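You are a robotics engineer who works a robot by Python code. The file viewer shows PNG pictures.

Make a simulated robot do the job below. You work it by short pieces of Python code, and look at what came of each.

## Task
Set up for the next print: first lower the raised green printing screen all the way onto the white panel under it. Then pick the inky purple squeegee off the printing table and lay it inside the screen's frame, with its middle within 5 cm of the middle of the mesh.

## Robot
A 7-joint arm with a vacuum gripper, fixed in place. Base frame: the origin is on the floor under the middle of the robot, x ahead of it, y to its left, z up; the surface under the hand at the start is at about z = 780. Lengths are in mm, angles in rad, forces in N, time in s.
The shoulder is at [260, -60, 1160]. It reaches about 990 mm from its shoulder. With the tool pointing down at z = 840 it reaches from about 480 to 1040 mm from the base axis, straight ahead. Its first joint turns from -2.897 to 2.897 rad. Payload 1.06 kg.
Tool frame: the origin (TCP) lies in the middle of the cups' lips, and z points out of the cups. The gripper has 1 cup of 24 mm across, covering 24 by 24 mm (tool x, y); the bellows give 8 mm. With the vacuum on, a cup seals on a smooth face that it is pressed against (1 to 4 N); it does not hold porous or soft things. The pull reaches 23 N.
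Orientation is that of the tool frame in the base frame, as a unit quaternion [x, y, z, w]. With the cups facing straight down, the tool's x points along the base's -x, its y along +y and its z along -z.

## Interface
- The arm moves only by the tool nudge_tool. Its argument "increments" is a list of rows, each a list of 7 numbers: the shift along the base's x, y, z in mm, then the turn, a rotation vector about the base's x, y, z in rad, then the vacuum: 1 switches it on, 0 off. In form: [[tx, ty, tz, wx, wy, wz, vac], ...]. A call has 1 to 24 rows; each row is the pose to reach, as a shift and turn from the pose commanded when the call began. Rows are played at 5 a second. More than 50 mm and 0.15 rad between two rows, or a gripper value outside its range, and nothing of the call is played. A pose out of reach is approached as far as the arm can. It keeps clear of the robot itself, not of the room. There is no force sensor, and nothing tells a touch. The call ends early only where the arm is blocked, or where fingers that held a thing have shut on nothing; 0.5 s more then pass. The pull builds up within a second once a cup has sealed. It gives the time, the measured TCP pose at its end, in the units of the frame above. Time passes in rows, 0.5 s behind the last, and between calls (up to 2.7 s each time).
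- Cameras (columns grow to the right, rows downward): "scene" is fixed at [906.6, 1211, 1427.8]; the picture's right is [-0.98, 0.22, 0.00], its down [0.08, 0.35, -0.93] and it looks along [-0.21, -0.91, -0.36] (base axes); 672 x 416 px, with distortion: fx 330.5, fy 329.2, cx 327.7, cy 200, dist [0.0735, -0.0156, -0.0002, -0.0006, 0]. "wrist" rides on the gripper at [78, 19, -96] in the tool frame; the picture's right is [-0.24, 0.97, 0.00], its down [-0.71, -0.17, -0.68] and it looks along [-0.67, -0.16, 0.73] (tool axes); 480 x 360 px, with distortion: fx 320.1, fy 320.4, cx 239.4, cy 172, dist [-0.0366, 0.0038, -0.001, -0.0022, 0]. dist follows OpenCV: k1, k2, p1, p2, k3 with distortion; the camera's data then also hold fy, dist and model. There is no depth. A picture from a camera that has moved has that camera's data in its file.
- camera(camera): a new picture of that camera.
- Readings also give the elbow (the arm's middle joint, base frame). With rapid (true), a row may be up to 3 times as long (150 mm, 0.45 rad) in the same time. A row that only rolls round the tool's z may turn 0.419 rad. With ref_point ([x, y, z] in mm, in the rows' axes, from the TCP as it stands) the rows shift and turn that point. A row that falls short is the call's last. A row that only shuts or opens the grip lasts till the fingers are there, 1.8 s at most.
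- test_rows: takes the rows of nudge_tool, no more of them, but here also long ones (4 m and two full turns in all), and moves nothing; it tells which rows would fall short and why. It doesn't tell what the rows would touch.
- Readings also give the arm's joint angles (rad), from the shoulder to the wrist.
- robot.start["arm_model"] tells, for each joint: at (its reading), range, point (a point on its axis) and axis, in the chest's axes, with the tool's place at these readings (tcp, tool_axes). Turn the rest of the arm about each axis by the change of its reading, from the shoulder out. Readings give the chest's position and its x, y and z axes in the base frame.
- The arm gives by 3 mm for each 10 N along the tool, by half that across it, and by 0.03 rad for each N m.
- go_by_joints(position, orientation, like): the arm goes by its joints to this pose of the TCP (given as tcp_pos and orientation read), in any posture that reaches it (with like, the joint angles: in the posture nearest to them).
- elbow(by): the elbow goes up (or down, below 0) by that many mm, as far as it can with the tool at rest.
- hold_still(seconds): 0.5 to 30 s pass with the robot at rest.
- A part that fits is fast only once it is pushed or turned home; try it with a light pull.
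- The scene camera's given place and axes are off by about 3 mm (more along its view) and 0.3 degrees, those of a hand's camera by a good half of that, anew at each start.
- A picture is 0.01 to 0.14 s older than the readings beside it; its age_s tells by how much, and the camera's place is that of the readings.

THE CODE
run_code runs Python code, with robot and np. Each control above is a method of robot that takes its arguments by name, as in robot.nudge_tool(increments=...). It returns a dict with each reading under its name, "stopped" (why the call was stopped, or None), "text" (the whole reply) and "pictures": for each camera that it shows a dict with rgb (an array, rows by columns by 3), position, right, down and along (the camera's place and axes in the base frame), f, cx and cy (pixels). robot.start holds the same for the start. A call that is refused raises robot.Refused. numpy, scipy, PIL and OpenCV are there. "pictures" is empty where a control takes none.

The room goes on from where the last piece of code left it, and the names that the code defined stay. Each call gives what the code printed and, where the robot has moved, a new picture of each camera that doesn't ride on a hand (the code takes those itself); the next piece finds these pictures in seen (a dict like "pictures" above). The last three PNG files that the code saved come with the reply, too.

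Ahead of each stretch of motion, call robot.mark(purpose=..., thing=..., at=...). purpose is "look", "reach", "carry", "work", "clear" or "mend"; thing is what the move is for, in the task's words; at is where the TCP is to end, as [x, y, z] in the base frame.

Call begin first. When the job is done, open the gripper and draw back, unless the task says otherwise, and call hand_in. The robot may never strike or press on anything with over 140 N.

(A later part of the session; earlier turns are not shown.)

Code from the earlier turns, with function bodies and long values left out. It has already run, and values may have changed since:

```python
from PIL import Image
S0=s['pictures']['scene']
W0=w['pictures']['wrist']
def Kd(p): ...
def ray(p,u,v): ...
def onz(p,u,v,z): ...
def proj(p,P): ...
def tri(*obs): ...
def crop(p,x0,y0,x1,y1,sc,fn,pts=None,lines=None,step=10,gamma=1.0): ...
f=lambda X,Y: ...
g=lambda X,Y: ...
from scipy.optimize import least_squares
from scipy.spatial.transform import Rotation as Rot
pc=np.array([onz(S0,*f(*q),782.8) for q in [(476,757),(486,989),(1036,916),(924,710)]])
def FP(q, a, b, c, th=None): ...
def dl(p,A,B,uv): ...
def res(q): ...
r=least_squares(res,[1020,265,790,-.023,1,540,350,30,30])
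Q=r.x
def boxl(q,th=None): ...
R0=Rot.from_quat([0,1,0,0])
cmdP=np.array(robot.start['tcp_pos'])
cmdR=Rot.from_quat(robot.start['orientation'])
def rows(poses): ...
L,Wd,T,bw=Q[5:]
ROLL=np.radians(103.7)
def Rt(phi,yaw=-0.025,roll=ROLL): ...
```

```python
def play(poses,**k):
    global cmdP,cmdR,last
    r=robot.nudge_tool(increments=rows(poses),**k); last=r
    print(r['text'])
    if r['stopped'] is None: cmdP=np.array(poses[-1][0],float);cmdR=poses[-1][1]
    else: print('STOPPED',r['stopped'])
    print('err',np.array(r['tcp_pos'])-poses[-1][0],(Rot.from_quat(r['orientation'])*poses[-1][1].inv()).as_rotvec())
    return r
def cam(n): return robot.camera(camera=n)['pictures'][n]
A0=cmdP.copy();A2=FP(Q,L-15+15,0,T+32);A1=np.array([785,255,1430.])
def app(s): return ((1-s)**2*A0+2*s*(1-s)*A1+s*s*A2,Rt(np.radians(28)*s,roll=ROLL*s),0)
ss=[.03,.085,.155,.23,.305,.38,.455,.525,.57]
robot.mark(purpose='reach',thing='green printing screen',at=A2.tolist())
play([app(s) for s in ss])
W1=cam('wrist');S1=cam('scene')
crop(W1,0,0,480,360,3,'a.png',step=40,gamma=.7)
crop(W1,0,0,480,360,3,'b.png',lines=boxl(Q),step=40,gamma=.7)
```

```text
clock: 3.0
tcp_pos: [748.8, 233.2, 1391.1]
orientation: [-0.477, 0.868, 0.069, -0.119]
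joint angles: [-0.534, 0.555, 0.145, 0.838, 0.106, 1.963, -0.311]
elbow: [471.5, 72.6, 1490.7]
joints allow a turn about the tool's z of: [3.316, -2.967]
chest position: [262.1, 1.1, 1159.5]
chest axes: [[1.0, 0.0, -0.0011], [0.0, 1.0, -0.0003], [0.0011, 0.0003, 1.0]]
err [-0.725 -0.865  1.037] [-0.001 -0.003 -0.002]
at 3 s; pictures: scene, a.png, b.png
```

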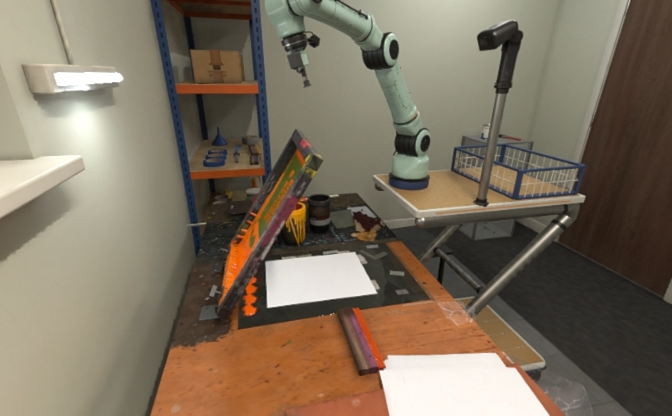

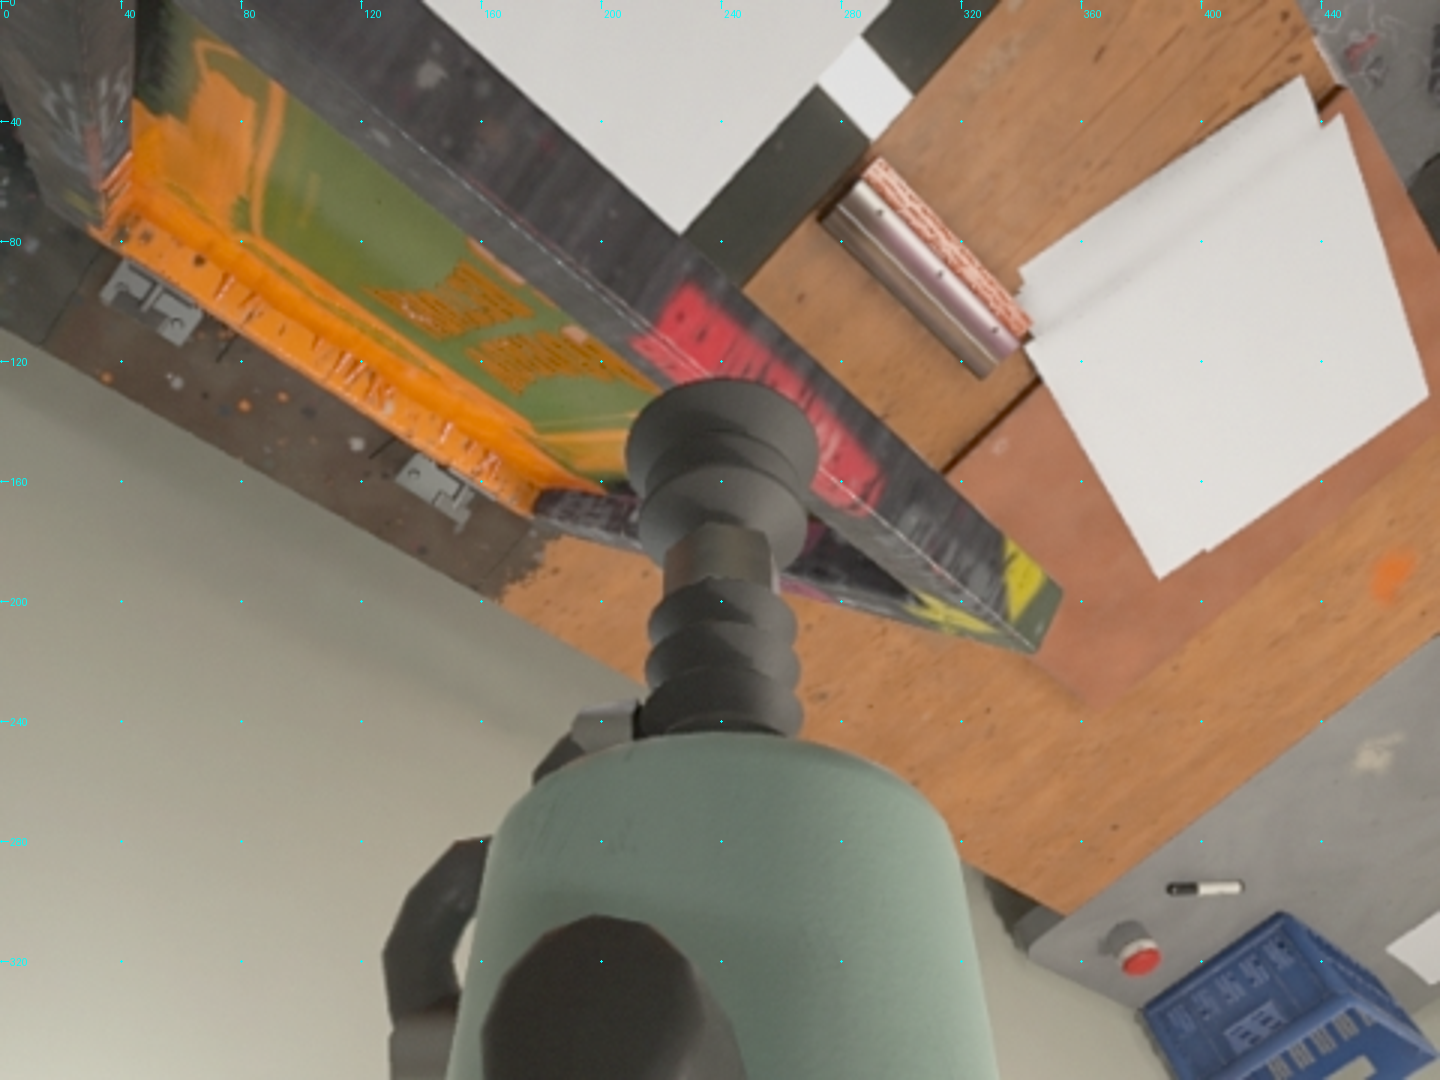

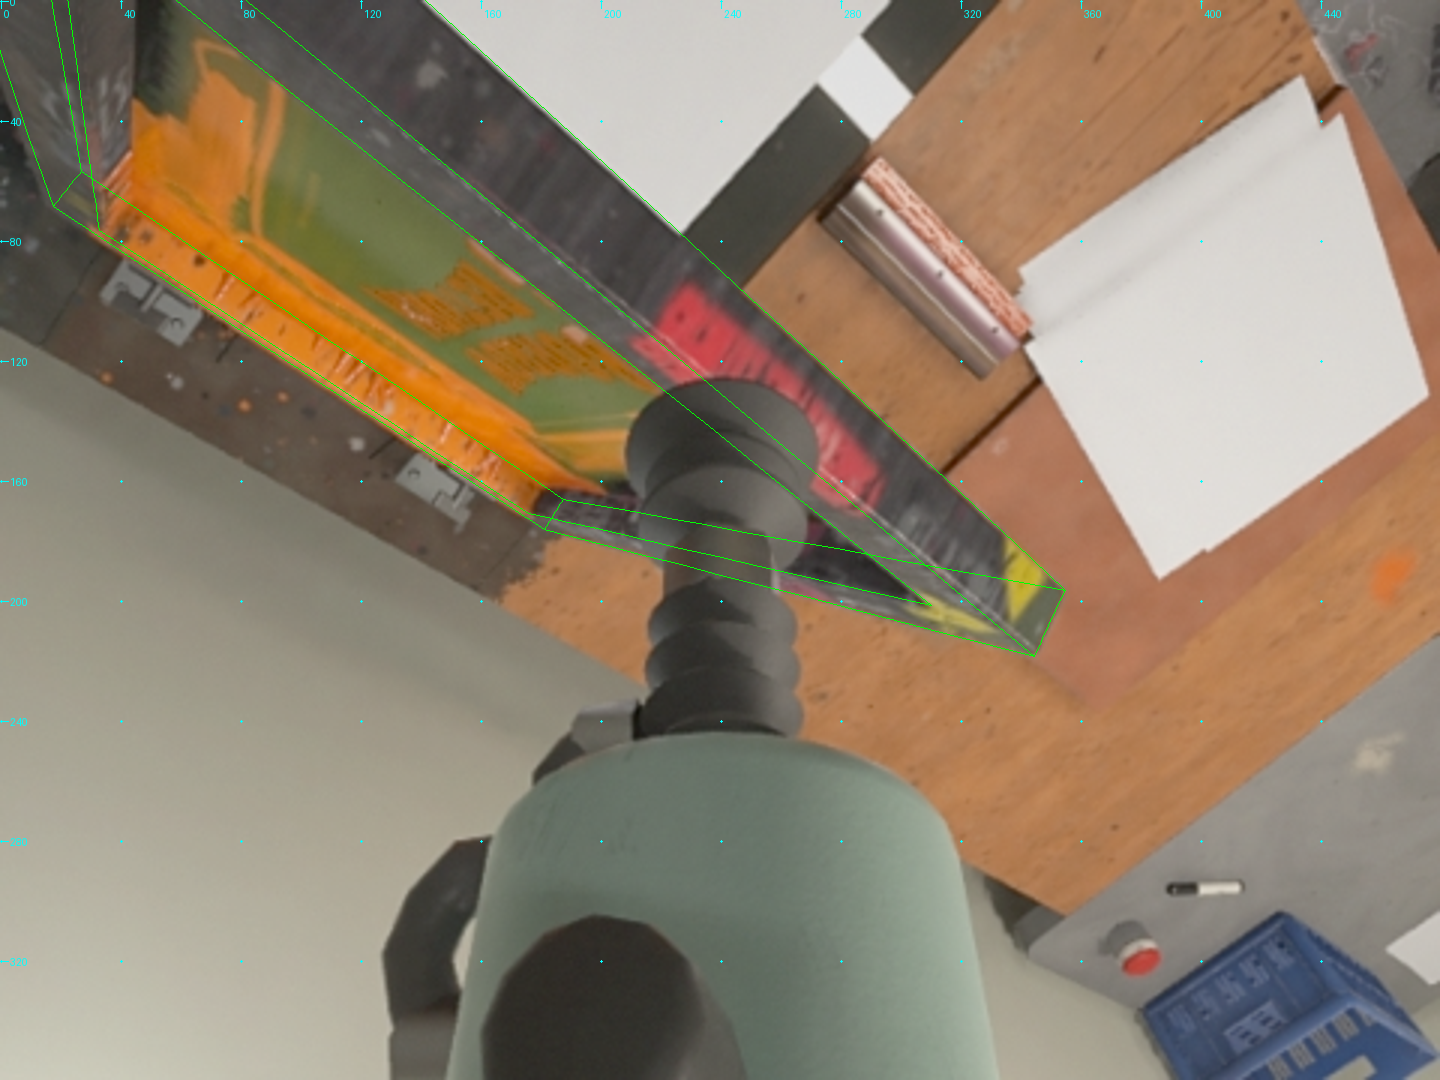

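```python
crop(W1,10,55,200,195,8,'a.png',gamma=.7)
crop(W1,260,40,360,135,12,'b.png',gamma=.8)
Sm=dict(S0);Sm['rgb']=np.mean([cam('scene')['rgb'] for i in range(4)],0).astype(np.uint8)
crop(Sm,190,235,245,328,14,'c.png',gamma=.55)
```

```text
at 3 s; pictures: a.png, b.png, c.png
```

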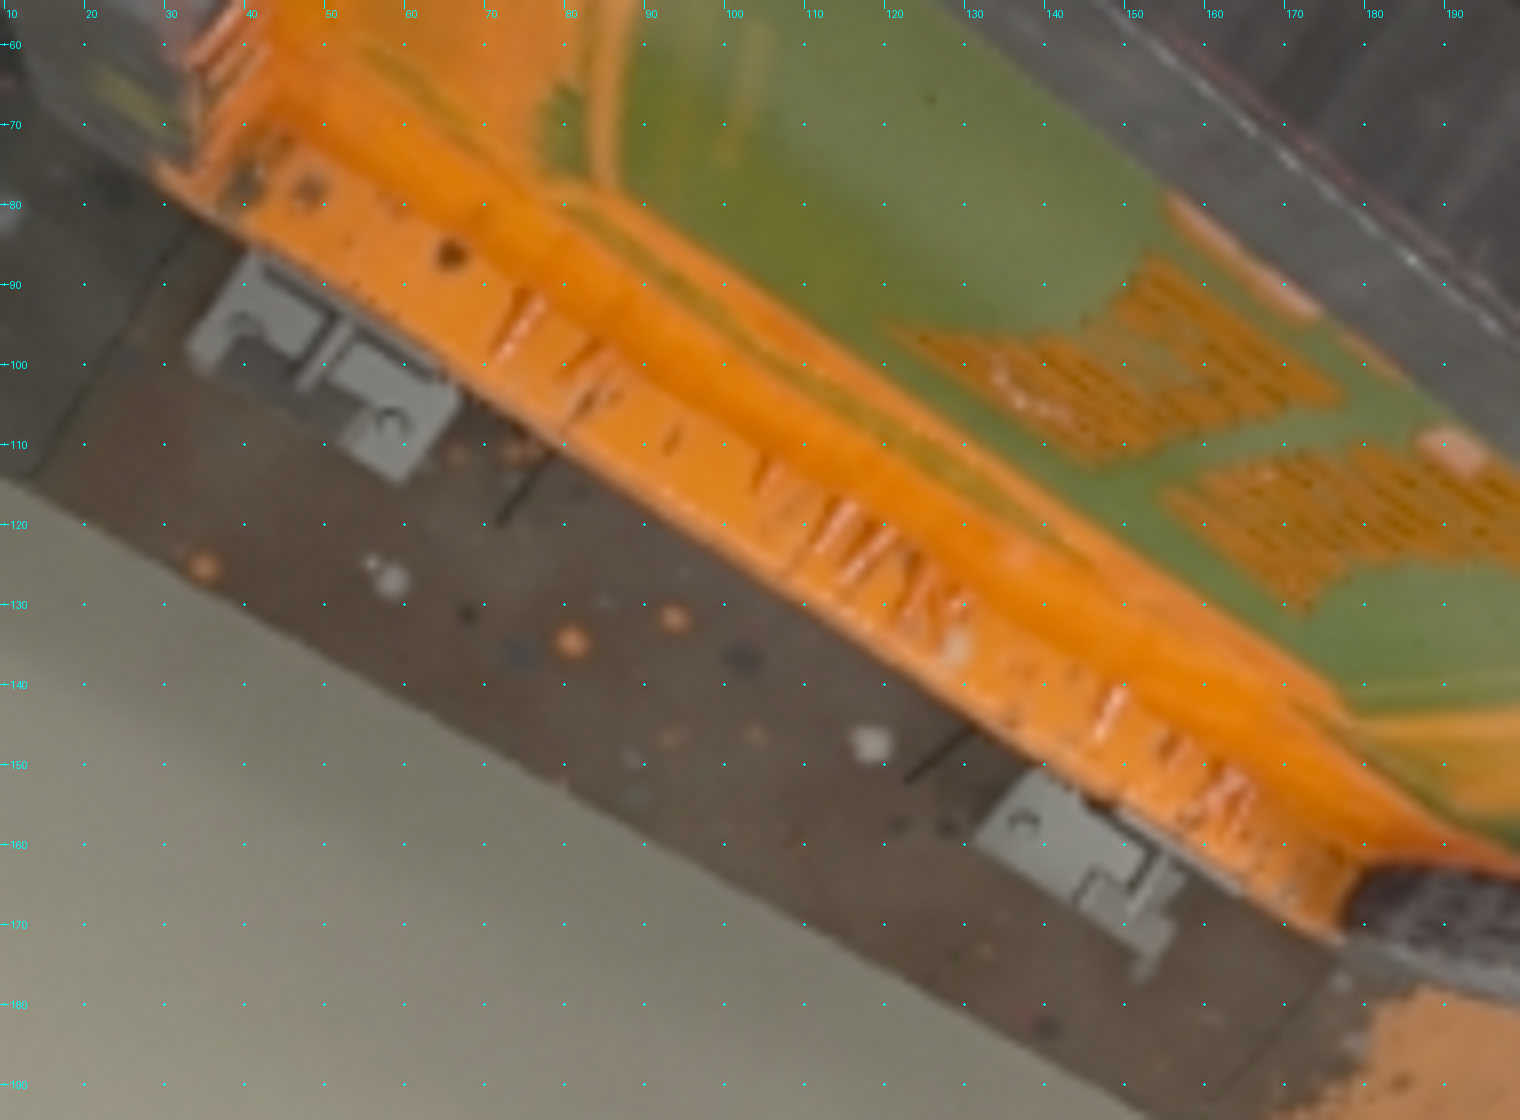

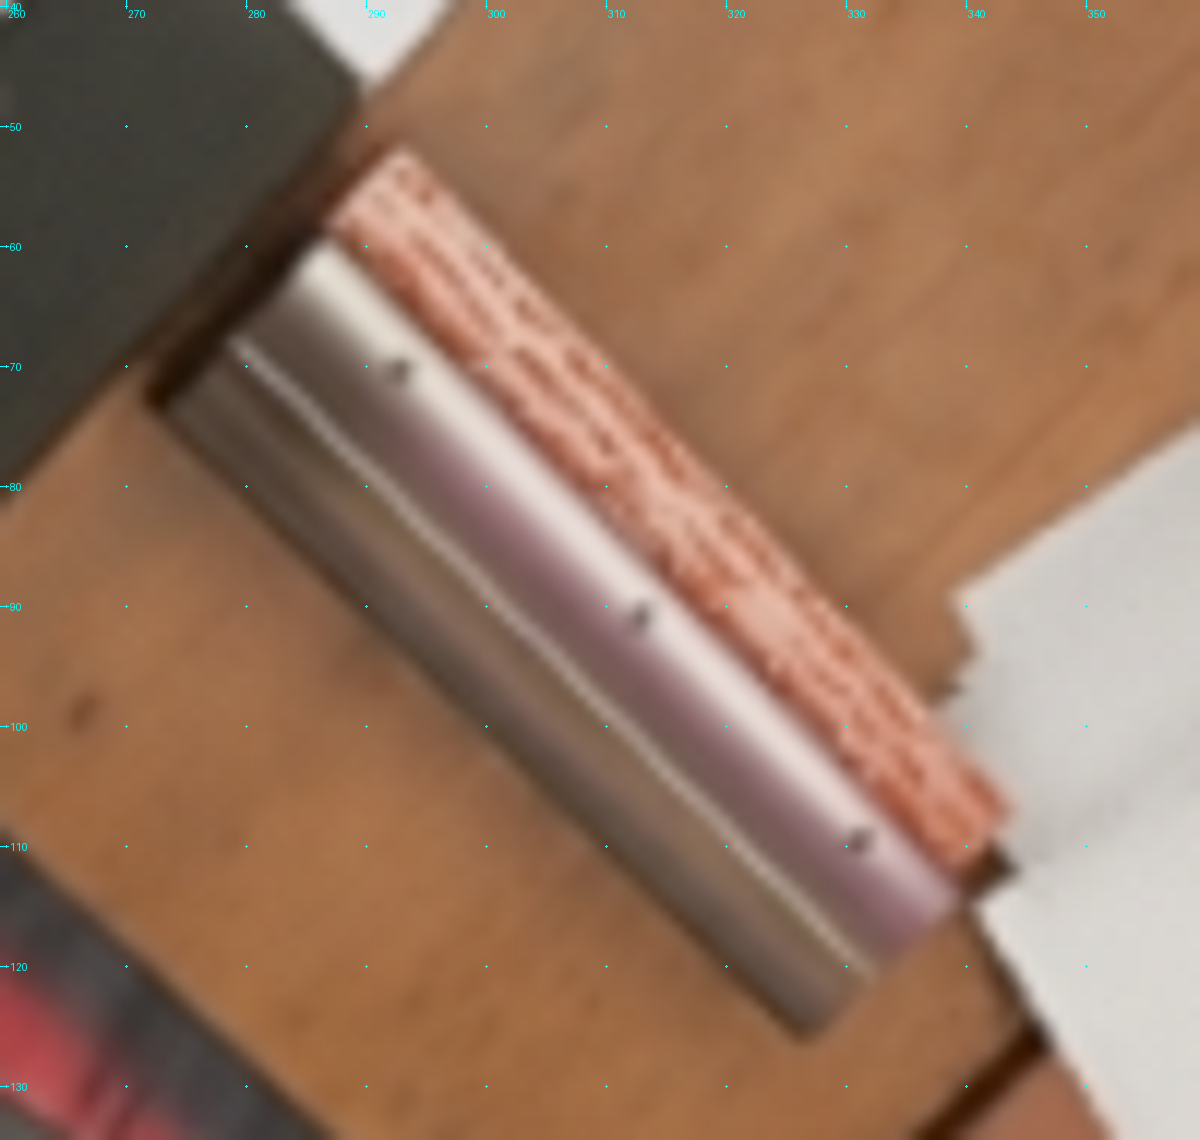

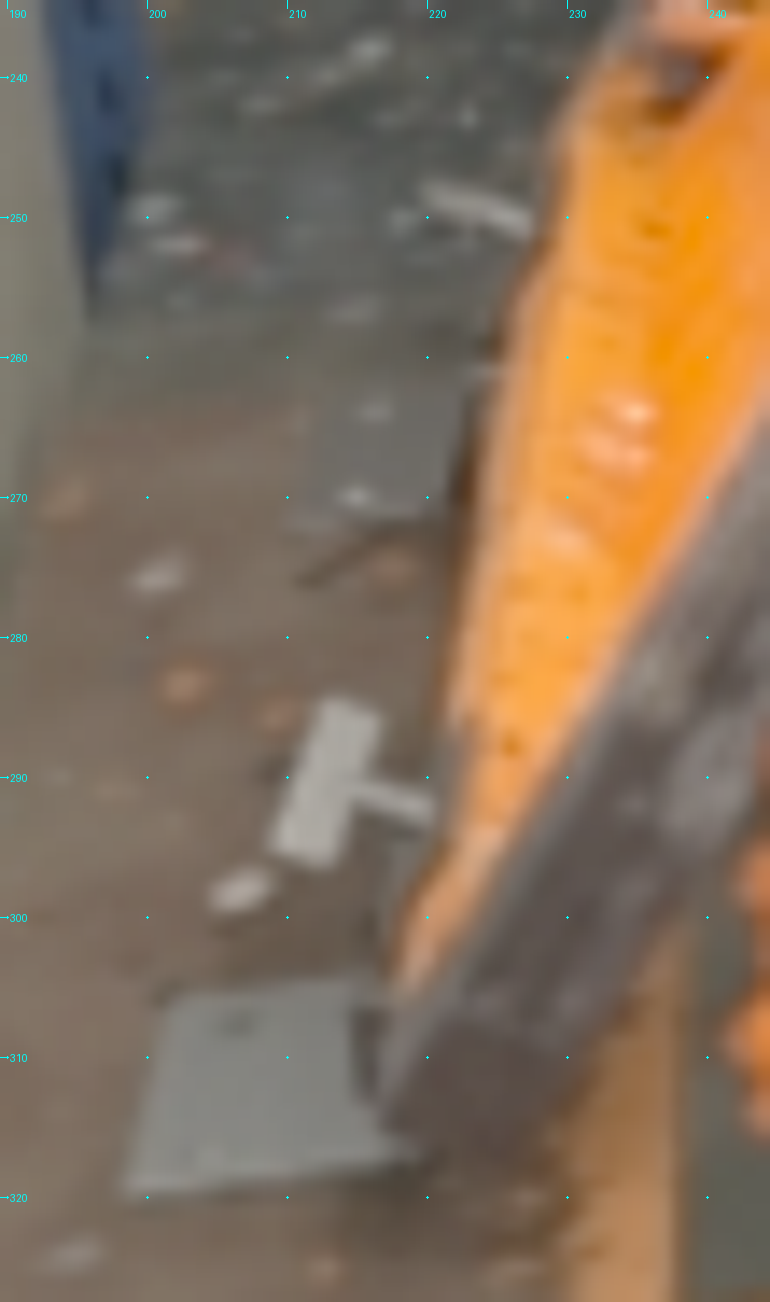

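```python
def res2(q):
    x0,y0,z0,yaw,t,L,Wd,T,bw=q;h=Wd/2;R=res(q)
    for (a,b,c),uv,wt in [((L,h,T),g(1035,654),1),((L,h,0),g(1063,589),1),((0,-h,T),(17,68),.5),((bw,-h+bw,T),(34,76),.3),((bw,h-bw,T),(176.5,171),.3)]:
        R+=list(wt*(proj(W1,FP(q,a,b,c))[0]-uv))
    for uv in [g(422,0),g(682,235),g(944,472)]: R.append(dl(W1,FP(q,L,-h,0),FP(q,L,h,0),uv))
    for uv in [(152,56),(198,94),g(990,617)]: R.append(dl(W1,FP(q,L,-h,T),FP(q,L,h,T),uv))
    for uv in [(127,55),(175,93),(199,112)]: R.append(dl(W1,FP(q,L-bw,-h,T),FP(q,L-bw,h,T),uv))
    for uv in [(70,105),(130,144.5)]: R.append(dl(W1,FP(q,0,-h,T),FP(q,0,h,T),uv))
    return R
r=least_squares(res2,Q);Q=r.x;print(Q,np.degrees(Q[4]),np.round(r.fun,1));L,Wd,T,bw=Q[5:]
print(FP(Q,L-bw/2,0,T))
print('plate',tri((S0,198.3,320),(W1,153,174)),tri((S0,201,305.5),(W1,131.5,159.5)),tri((S0,210,273),(W1,59,115)))
for uv in [(41,86),(66,103),(139,150.5),(33,98),(59,115)]: print(uv,onz(W1,*uv,785),onz(W1,*uv,795))
def ony(p,u,v,y):
    o,r=ray(p,u,v); return o+r*(y-o[1])/r[1]
for y in (385,395,405):print(ony(S0,214.7,312,y))
for y in (345,355):print(ony(S0,214.7,306,y))
print(ony(S0,221.5,269.5,175))
print('sq screws',tri((S0,359.7,332.8),(W1,313,90.7)),tri((S0,369.7,355.7),(W1,331.3,109.5)))
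print('sq corners',tri((S0,358,306.8),(W1,293,51.5)),tri((S0,385.3,367),(W1,344,107)),tri((S0,377.5,366.3),(W1,339.5,114)),tri((S0,351,307),(W1,286.5,59.5)),tri((S0,358.5,371),(W1,326.5,126.5)),tri((S0,336.5,310),(W1,272.5,73.5)))
```

```text
[1005.982  259.318  815.574   -0.025    1.012  495.097  388.213   28.21
   31.086] 57.96702884614286 [ 0.6 -0.2 -0.1 -0.4 -0.5  0.1  0.2  0.1 -0.4  0.2 -0.6  0.3  0.2 -0.5
  0.1 -0.4 -0.4  0.6 -0.   0.7 -0.9  0.8 -0.1 -0.6 -0.2 -0.5 -0.2 -0.1
 -0.1  0.6 -0.1 -0.3  0.6 -0.4  0.4 -0.5 -0.1  0.7  0.2 -1.  -0.5 -0.7
  0.2  0.4  0.1 -0.   0.5  0.8]
[ 775.609  265.014 1237.076]
plate (array([1087.935,  410.345,  789.843]), [np.float64(0.6), np.float64(0.6)]) (array([1087.496,  346.49 ,  787.125]), [np.float64(1.4), np.float64(1.4)]) (array([1084.662,  164.983,  781.233]), [np.float64(1.7), np.float64(1.7)])
(41, 86) [1048.714  107.742  785.   ] [1044.066  108.693  795.   ]
(66, 103) [1051.373  162.909  785.   ] [1046.688  163.087  795.   ]
(139, 150.5) [1055.893  347.311  785.   ] [1051.144  344.905  795.   ]
(33, 98) [1081.832  107.269  785.   ] [1076.72   108.226  795.   ]
(59, 115) [1084.563  164.808  785.   ] [1079.413  164.96   795.   ]
[1047.779  385.     787.609]
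[1046.07  395.    795.36]
[1044.361  405.     803.11 ]
[1052.404  345.     777.805]
[1050.72   355.     785.311]
[1043.791  175.     794.554]
sq screws (array([676.454, 569.871, 801.529]), [np.float64(0.6), np.float64(0.6)]) (array([676.246, 644.491, 802.257]), [np.float64(0.6), np.float64(0.6)])
sq corners (array([648.309, 467.193, 796.079]), [np.float64(0.1), np.float64(0.1)]) (array([648.896, 673.28 , 792.43 ]), [np.float64(0.3), np.float64(0.3)]) (array([668.705, 673.9  , 799.638]), [np.float64(0.0), np.float64(0.0)]) (array([669.787, 467.309, 799.164]), [np.float64(0.3), np.float64(0.3)]) (array([713.439, 674.645, 797.334]), [np.float64(0.5), np.float64(0.5)]) (array([712.32 , 466.355, 795.632]), [np.float64(0.3), np.float64(0.3)])
at 3 s; pictures: none, as the robot has not moved
```

```python
yaw=Q[3];ey=np.array([-np.sin(yaw),np.cos(yaw),0]);TH0=np.degrees(Q[4])
H=np.array([1032.5,259,796.])
def G(a,b,c,th,H_=None):
    H_=H if H_ is None else H_
    return H_+Rot.from_rotvec(ey*np.radians(th-TH0)).apply(FP(Q,a,b,c)-H_)
def boxg(th,H_=None):
    h=Wd/2
    o=[[G(a,b,c,th,H_) for a,b in [(0,-h),(L,-h),(L,h),(0,h),(0,-h)]] for c in (0,T)]
    o+=[[G(a,b,T,th,H_) for a,b in [(bw,-h+bw),(L-bw,-h+bw),(L-bw,h-bw),(bw,h-bw),(bw,-h+bw)]]]
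    o+=[[G(a,b,0,th,H_),G(a,b,T,th,H_)] for a,b in [(0,-h),(L,-h),(L,h),(0,h)]]
    return o
def arc(th,phi=None,v=1,off=0,da=0):
    phi=th if phi is None else phi; m=np.sin(np.radians(th-phi))
    return (G(L-15.3-8*m+da,0,T+12*abs(m)+off,th),Rt(np.radians(phi)),v)
print(arc(0)[0])
p1=[app(s) for s in (.61,.675,.745,.815,.88,.94,.985)]+[arc(58,29.5,0,off=13,da=4),arc(58,31,0,off=3)]
p2=[arc(57.5,32.5),arc(56.3,35),arc(54.6,38.5),arc(52.6,42.5),arc(50.4,46),arc(48,47),arc(45.8,45.8),arc(44,44),arc(43,43)]
t=robot.test_rows(increments=rows(p1+p2))['text'];print(t)
if 'every row' in t:
    play(p1); W2=cam('wrist');crop(W2,0,0,480,360,3,'a.png',lines=boxg(TH0),step=40,gamma=.7)
    S2=cam('scene');crop(S2,250,70,350,190,10,'b.png',gamma=.7,pts=[last['tcp_pos']])
```

```text
[522.192 271.279 812.112]
every row is in reach
clock: 5.2
tcp_pos: [782.8, 263.5, 1239.0]
orientation: [0.752, -0.603, -0.21, 0.163]
joint angles: [-0.428, 0.815, 0.344, 0.843, 0.108, 1.922, -1.051]
elbow: [550.7, 86.9, 1418.4]
joints allow a turn about the tool's z of: [4.189, -2.443]
chest position: [262.3, 1.2, 1159.4]
chest axes: [[1.0, 0.0, -0.0013], [0.0, 1.0, -0.0004], [0.0013, 0.0004, 1.0]]
err [-2.02  -1.286  0.174] [-0.002 -0.003  0.006]
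at 5 s; pictures: scene, a.png, b.png
```

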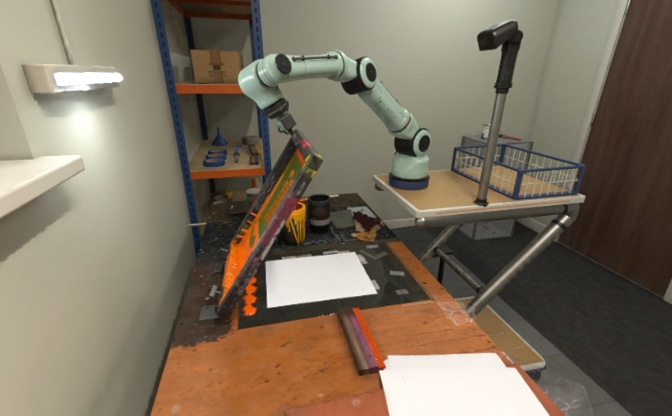

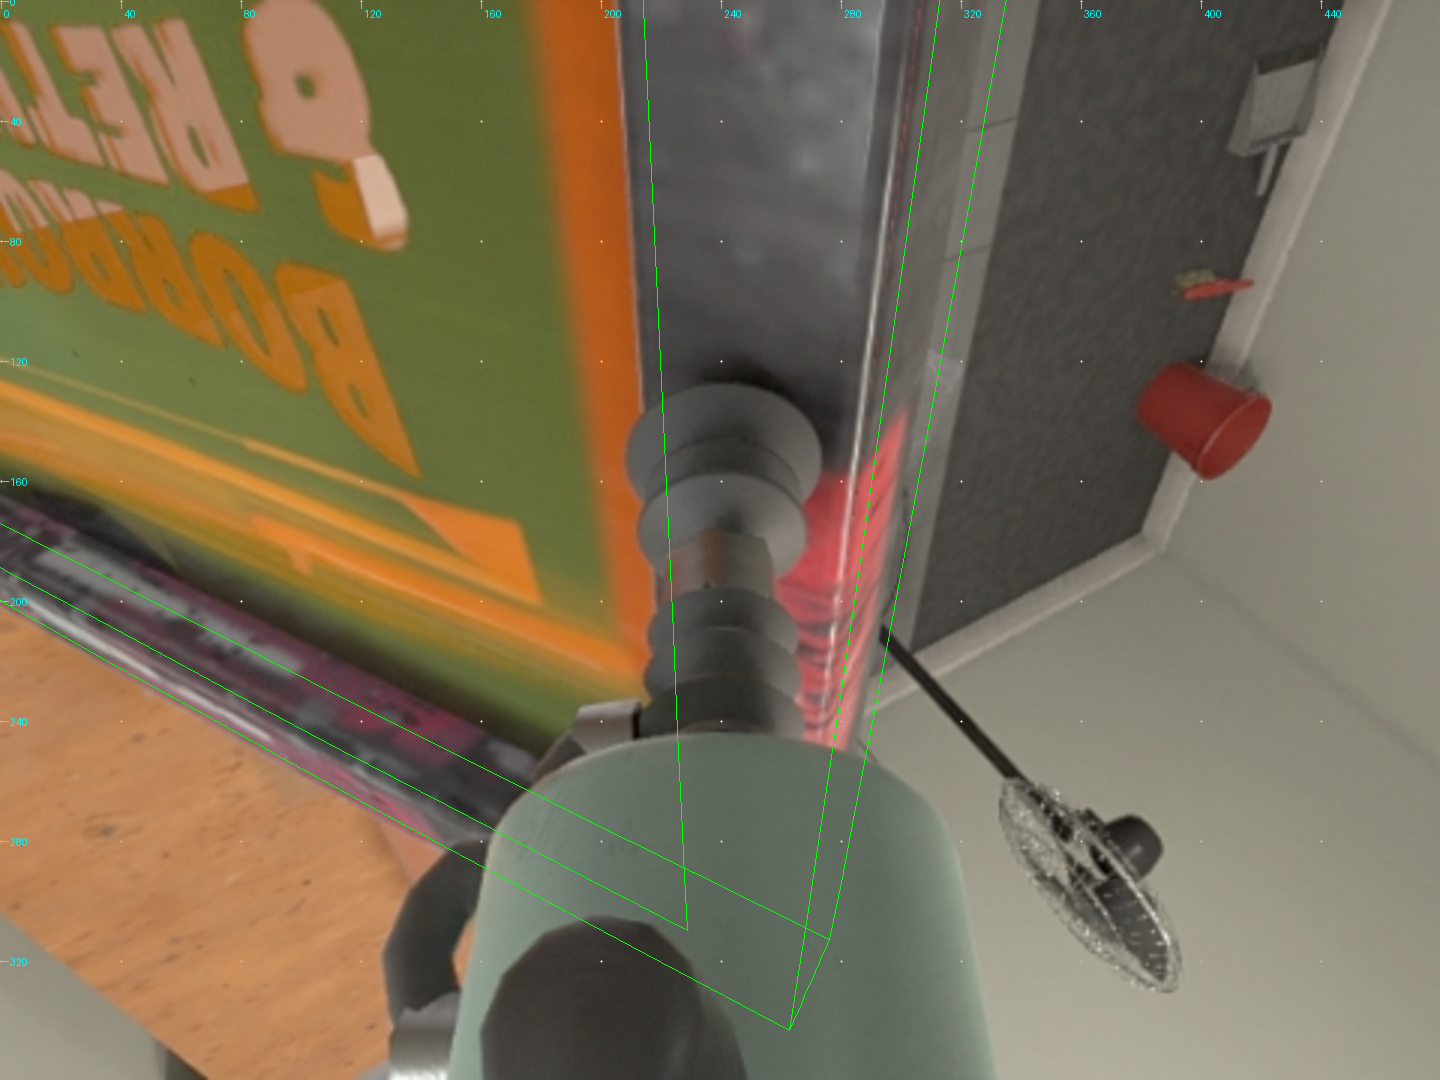

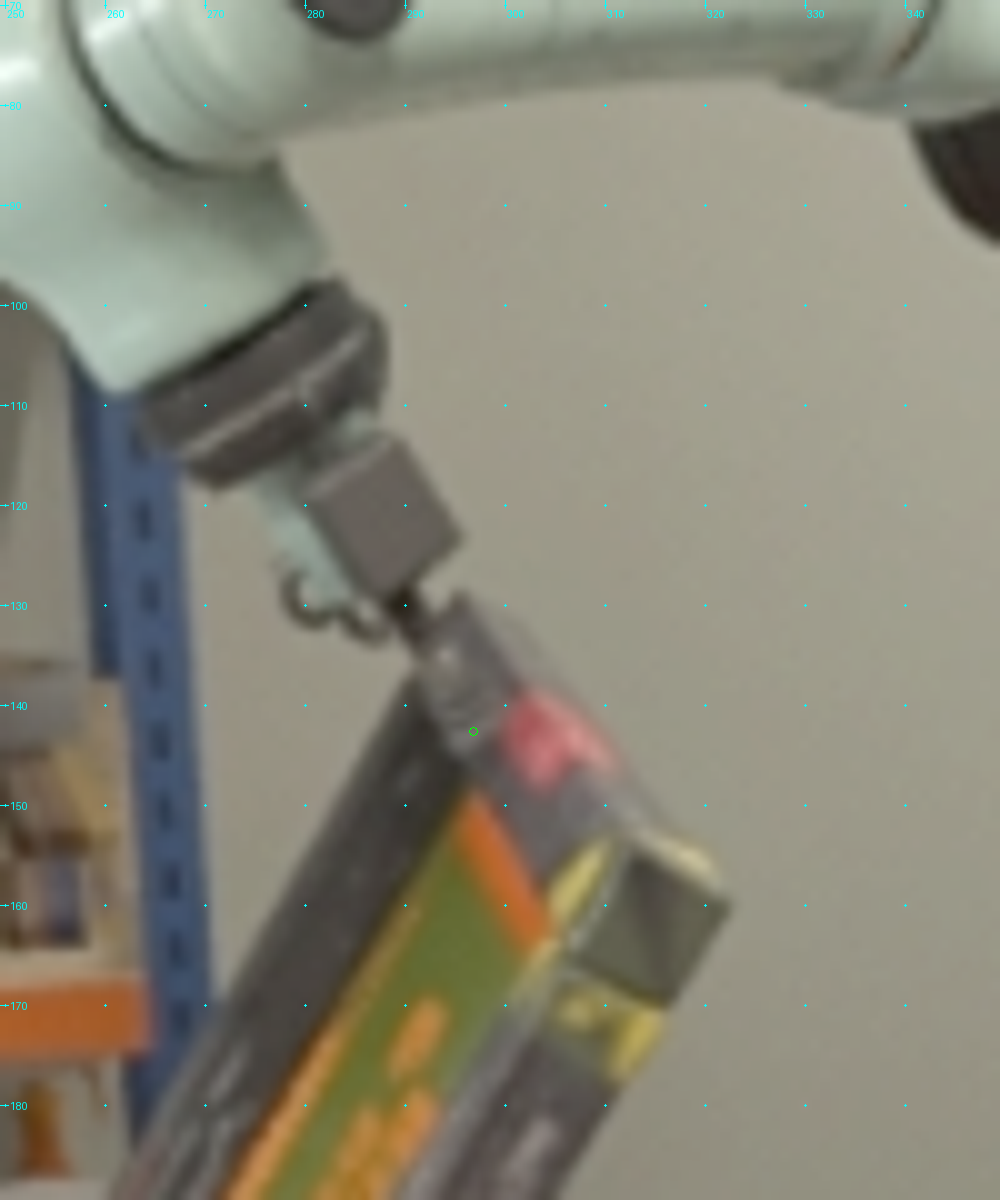

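```python
p2=[arc(t,p,da=-.7) for t,p in [(57.5,32.5),(56.3,35),(54.6,38.5),(52.6,42.5),(50.4,46),(48,47),(45.8,45.8),(44,44),(43,43)]]
robot.mark(purpose='work',thing='green printing screen',at=arc(0)[0].tolist())
play(p2); W3=cam('wrist');crop(W3,0,0,480,360,3,'a.png',lines=boxg(43),step=40,gamma=.7)
S3=cam('scene');crop(S3,190,110,400,330,6,'b.png',gamma=.7,pts=[last['tcp_pos']],lines=boxg(43),step=20)
```

```text
clock: 7.3
tcp_pos: [669.8, 266.2, 1156.4]
orientation: [0.725, -0.583, -0.29, 0.224]
joint angles: [-0.422, 0.693, 0.344, 1.361, 0.284, 1.679, -1.082]
elbow: [520.5, 73.7, 1455.0]
joints allow a turn about the tool's z of: [4.538, -2.967]
chest position: [261.2, 0.3, 1159.0]
chest axes: [[1.0, 0.0, -0.0014], [0.0, 1.0, -0.0003], [0.0014, 0.0003, 1.0]]
err [-0.979 -1.406  0.964] [-0.002 -0.     0.003]
at 7 s; pictures: scene, a.png, b.png
```

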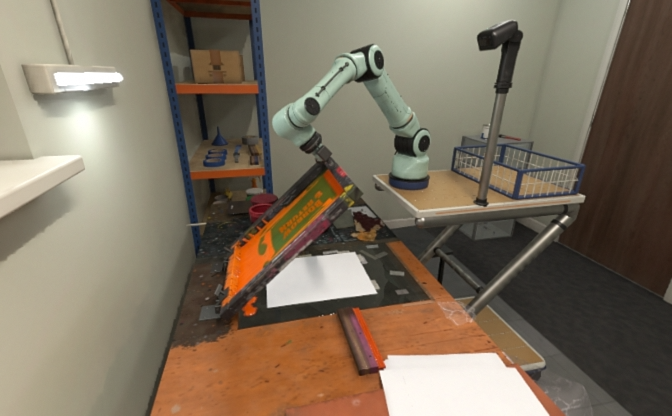

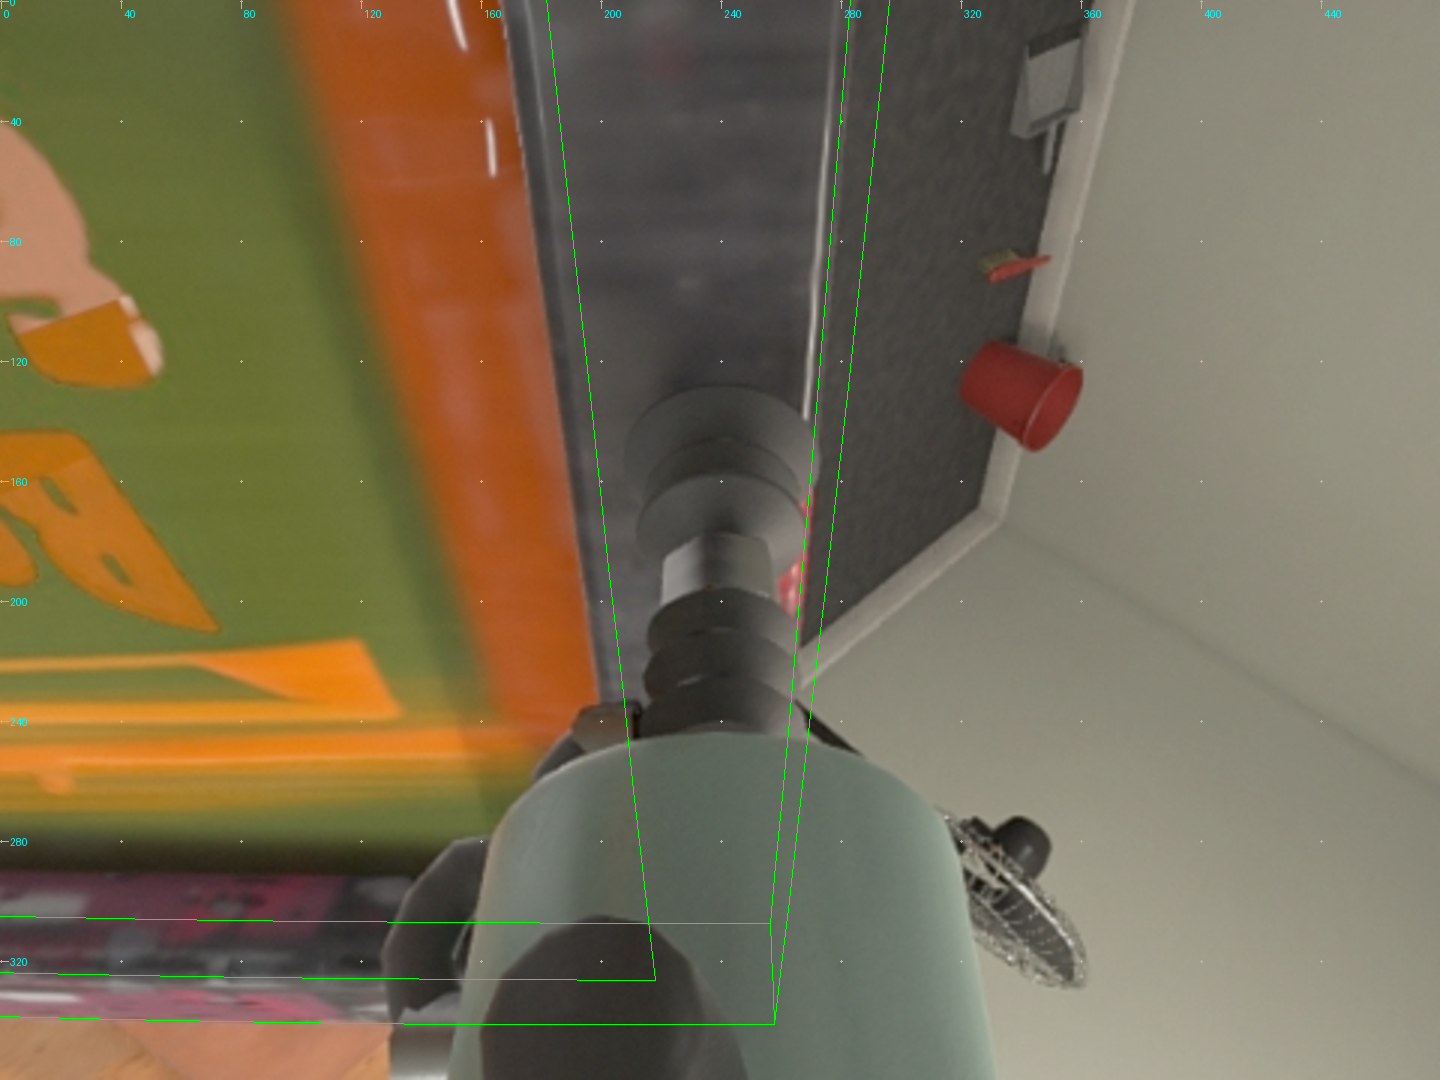

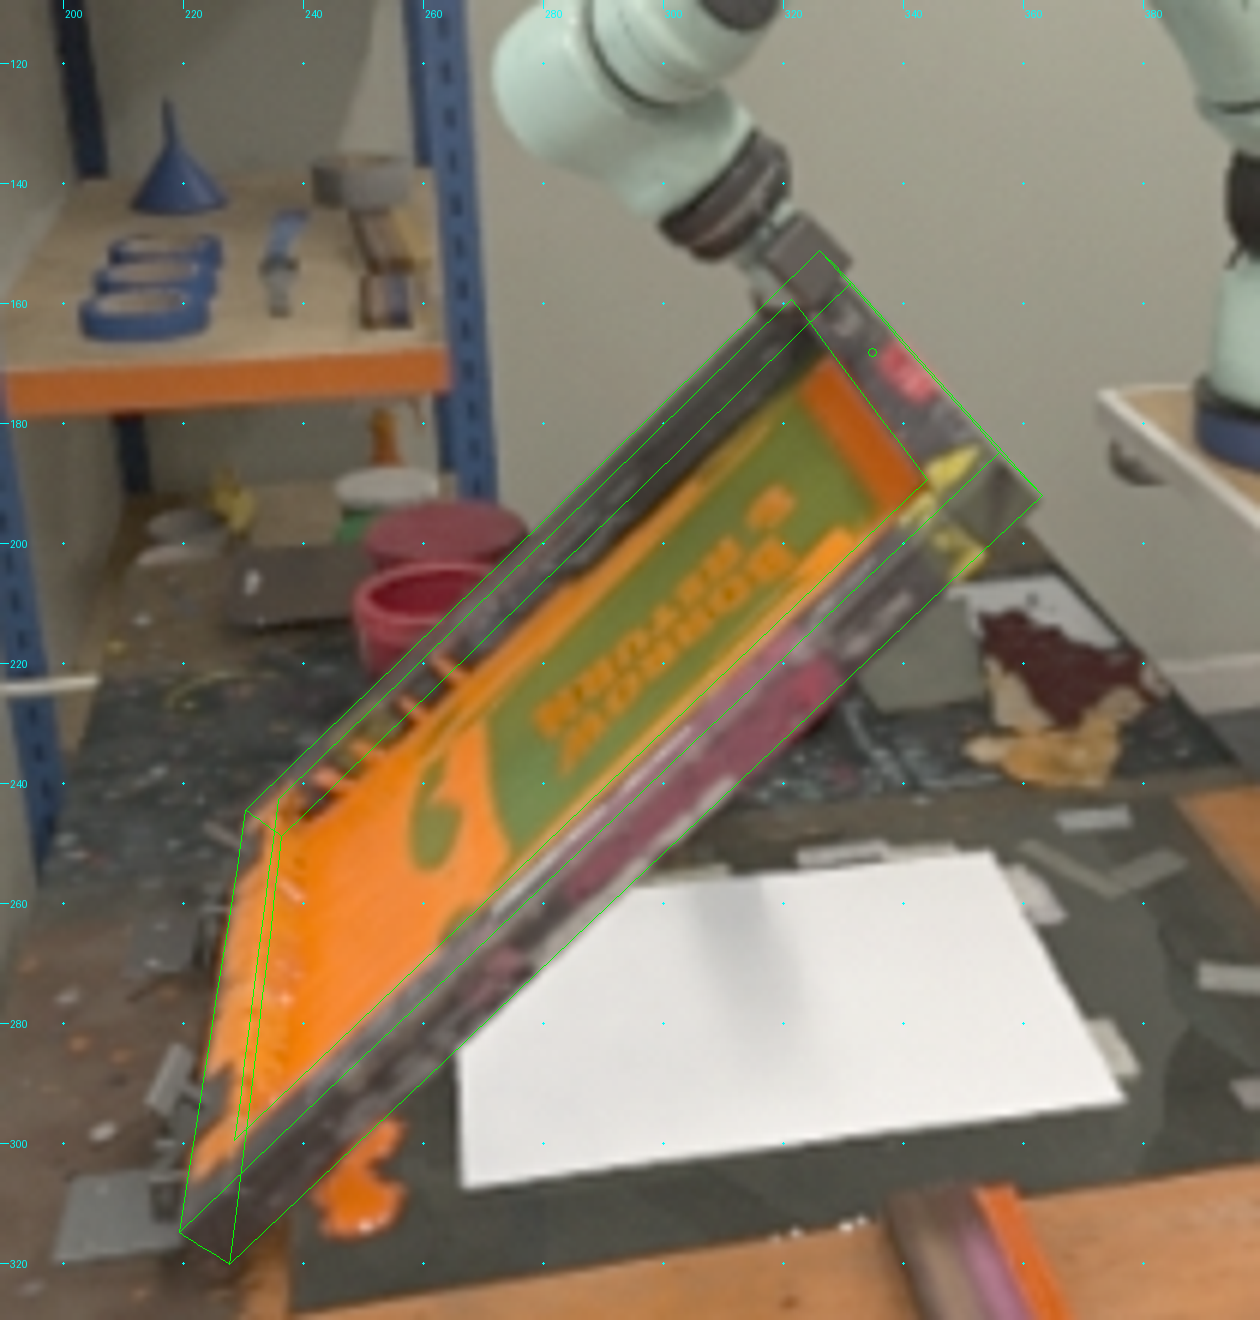

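```python
ths=[42,40.2,37.7,35,32,29,26,23,20,17,14,11.3,9,7.2,6]
p3=[arc(t,da=-min(4.3,.7+1.3*(i+1))) for i,t in enumerate(ths)]
t=robot.test_rows(increments=rows(p3))['text'];print(t)
if 'every row' in t:
    play(p3); W4=cam('wrist');crop(W4,0,0,480,360,3,'a.png',lines=boxg(6),step=40,gamma=.7)
    S4=cam('scene');crop(S4,190,190,440,390,6,'b.png',gamma=.7,pts=[last['tcp_pos']],lines=boxg(6),step=20)
```

```text
every row is in reach
clock: 10.6
tcp_pos: [529.9, 270.8, 865.9]
orientation: [0.778, -0.627, -0.041, 0.031]
joint angles: [-0.932, 0.805, 0.087, 2.129, 0.094, 0.262, -0.883]
elbow: [449.5, 201.3, 1417.9]
joints allow a turn about the tool's z of: [4.887, -3.316]
chest position: [260.7, 0.4, 1159.2]
chest axes: [[1.0, -0.0001, -0.0009], [0.0001, 1.0, -0.0004], [0.0009, 0.0004, 1.0]]
err [-1.046 -0.263  0.968] [ 0.001 -0.002 -0.   ]
at 11 s; pictures: scene, a.png, b.png
```

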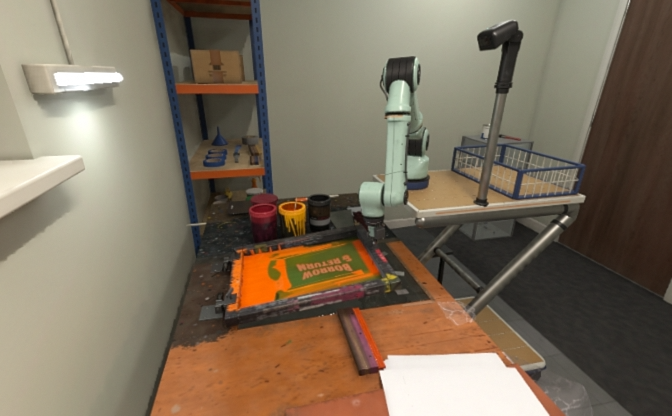

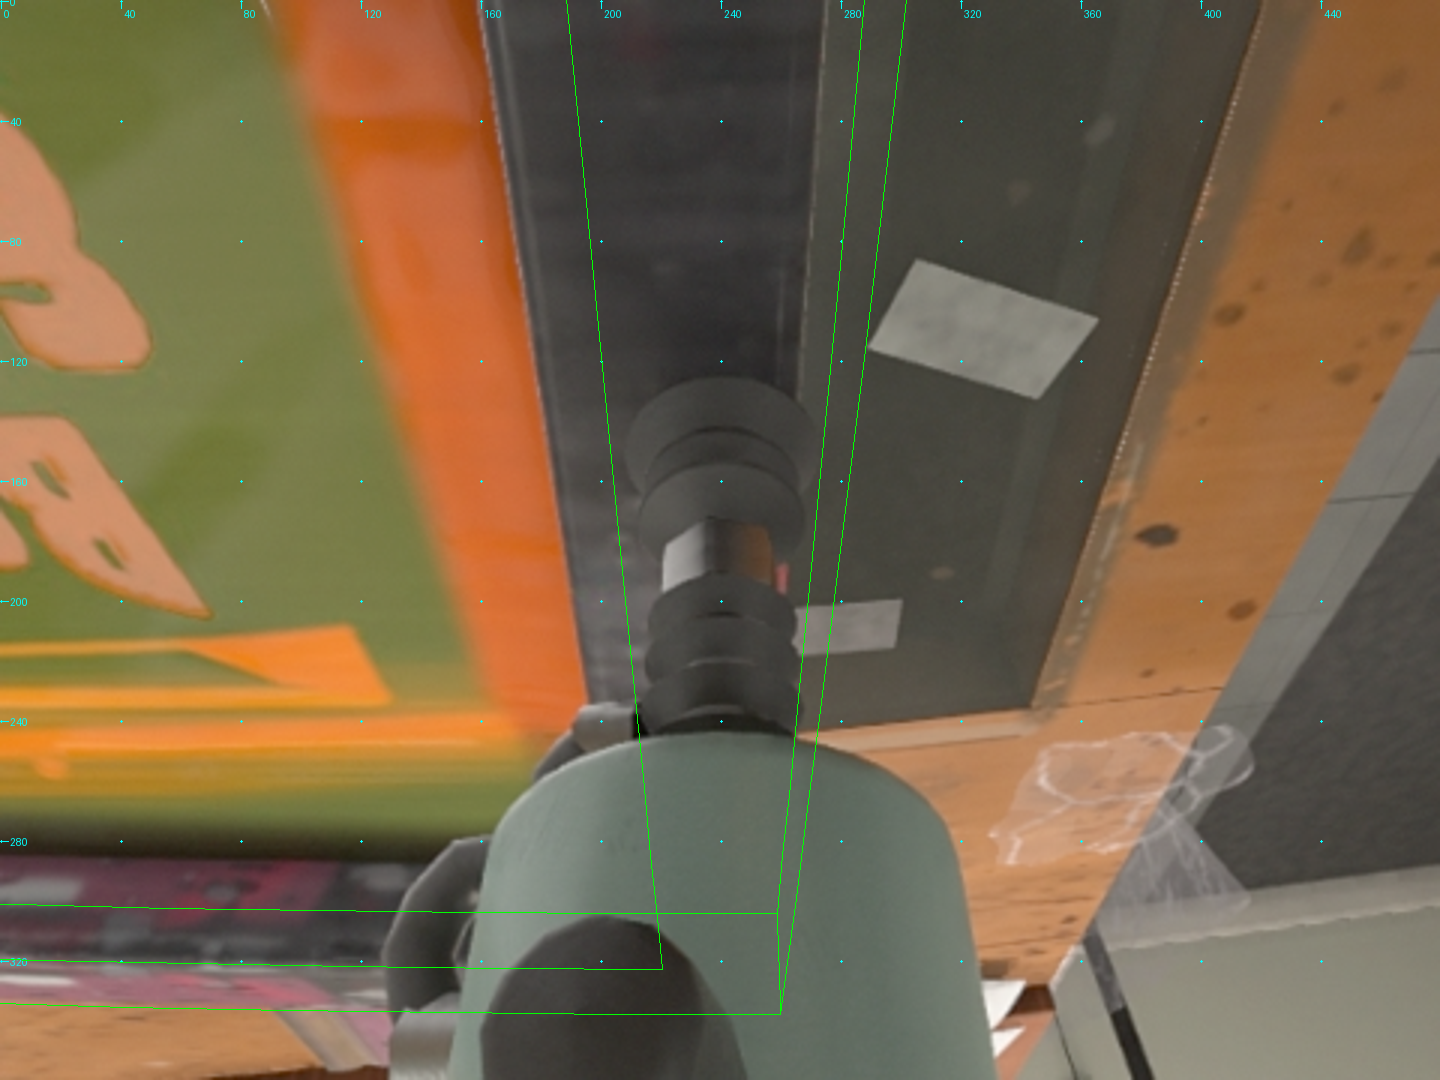

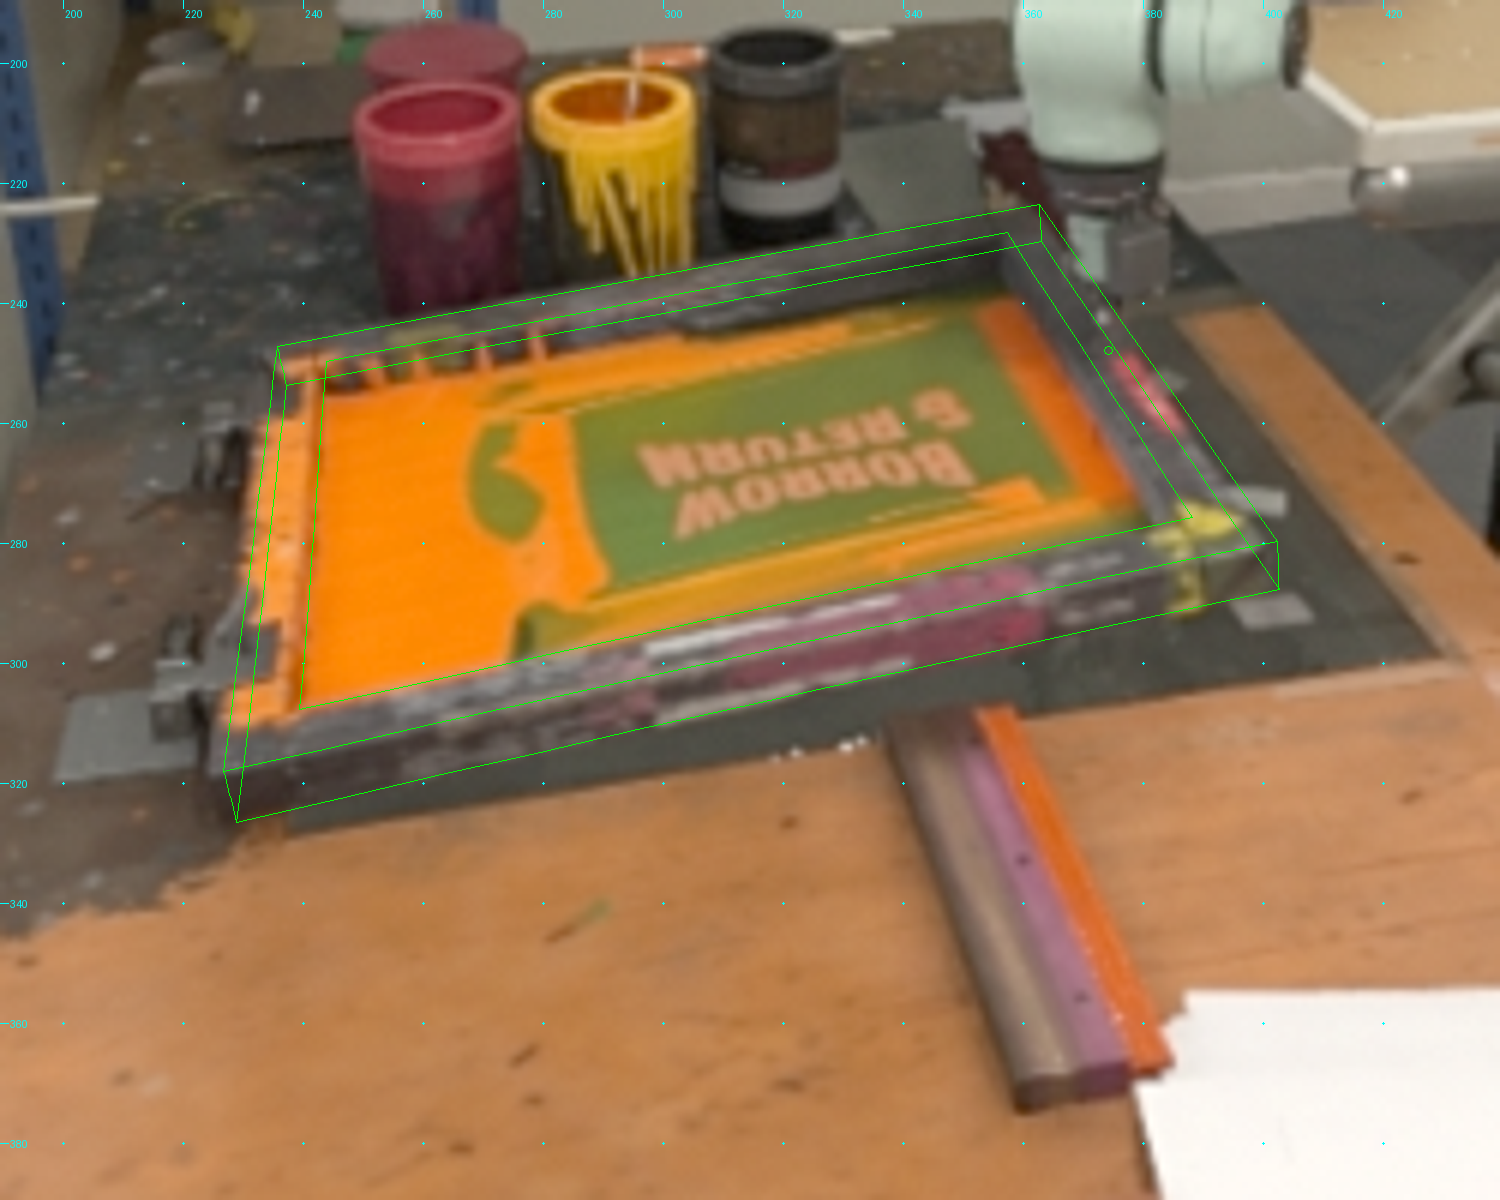

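```python
p4=[arc(t,da=d) for t,d in [(5,-4.8),(3.4,-5.3),(1.9,-5.7),(.8,-6),(.1,-6)]]+[arc(0,da=-6,off=-4)]
play(p4); W5=cam('wrist');crop(W5,0,0,480,360,3,'a.png',lines=boxg(0),step=40,gamma=.7)
S5=cam('scene');crop(S5,190,190,440,390,6,'b.png',gamma=.7,pts=[last['tcp_pos']],lines=boxg(0),step=20)
def strip(ps,fn,box=(190,105,290,255),sc=4):
    x0,y0,x1,y1=box
    a=np.concatenate([p['rgb'][y0:y1,x0:x1] for p in ps],1);a=(255*(a/255.)**.6).astype(np.uint8)
    Image.fromarray(a).resize((a.shape[1]*sc,a.shape[0]*sc),Image.BICUBIC).save(fn)
strip([W1,W3,W4,W5],'c.png')
```

```text
clock: 12.1
tcp_pos: [526.2, 270.2, 812.1]
orientation: [0.778, -0.628, 0.001, 0.001]
joint angles: [-1.065, 0.937, -0.012, 2.126, 0.105, 0.077, -0.829]
elbow: [430.7, 252.7, 1374.5]
joints allow a turn about the tool's z of: [4.887, -3.665]
chest position: [260.7, -0.5, 1159.0]
chest axes: [[1.0, 0.0, -0.0006], [0.0, 1.0, -0.0004], [0.0006, 0.0004, 1.0]]
err [-1.99  -0.931  3.988] [-0.003 -0.    -0.002]
at 12 s; pictures: scene, a.png, b.png, c.png
```

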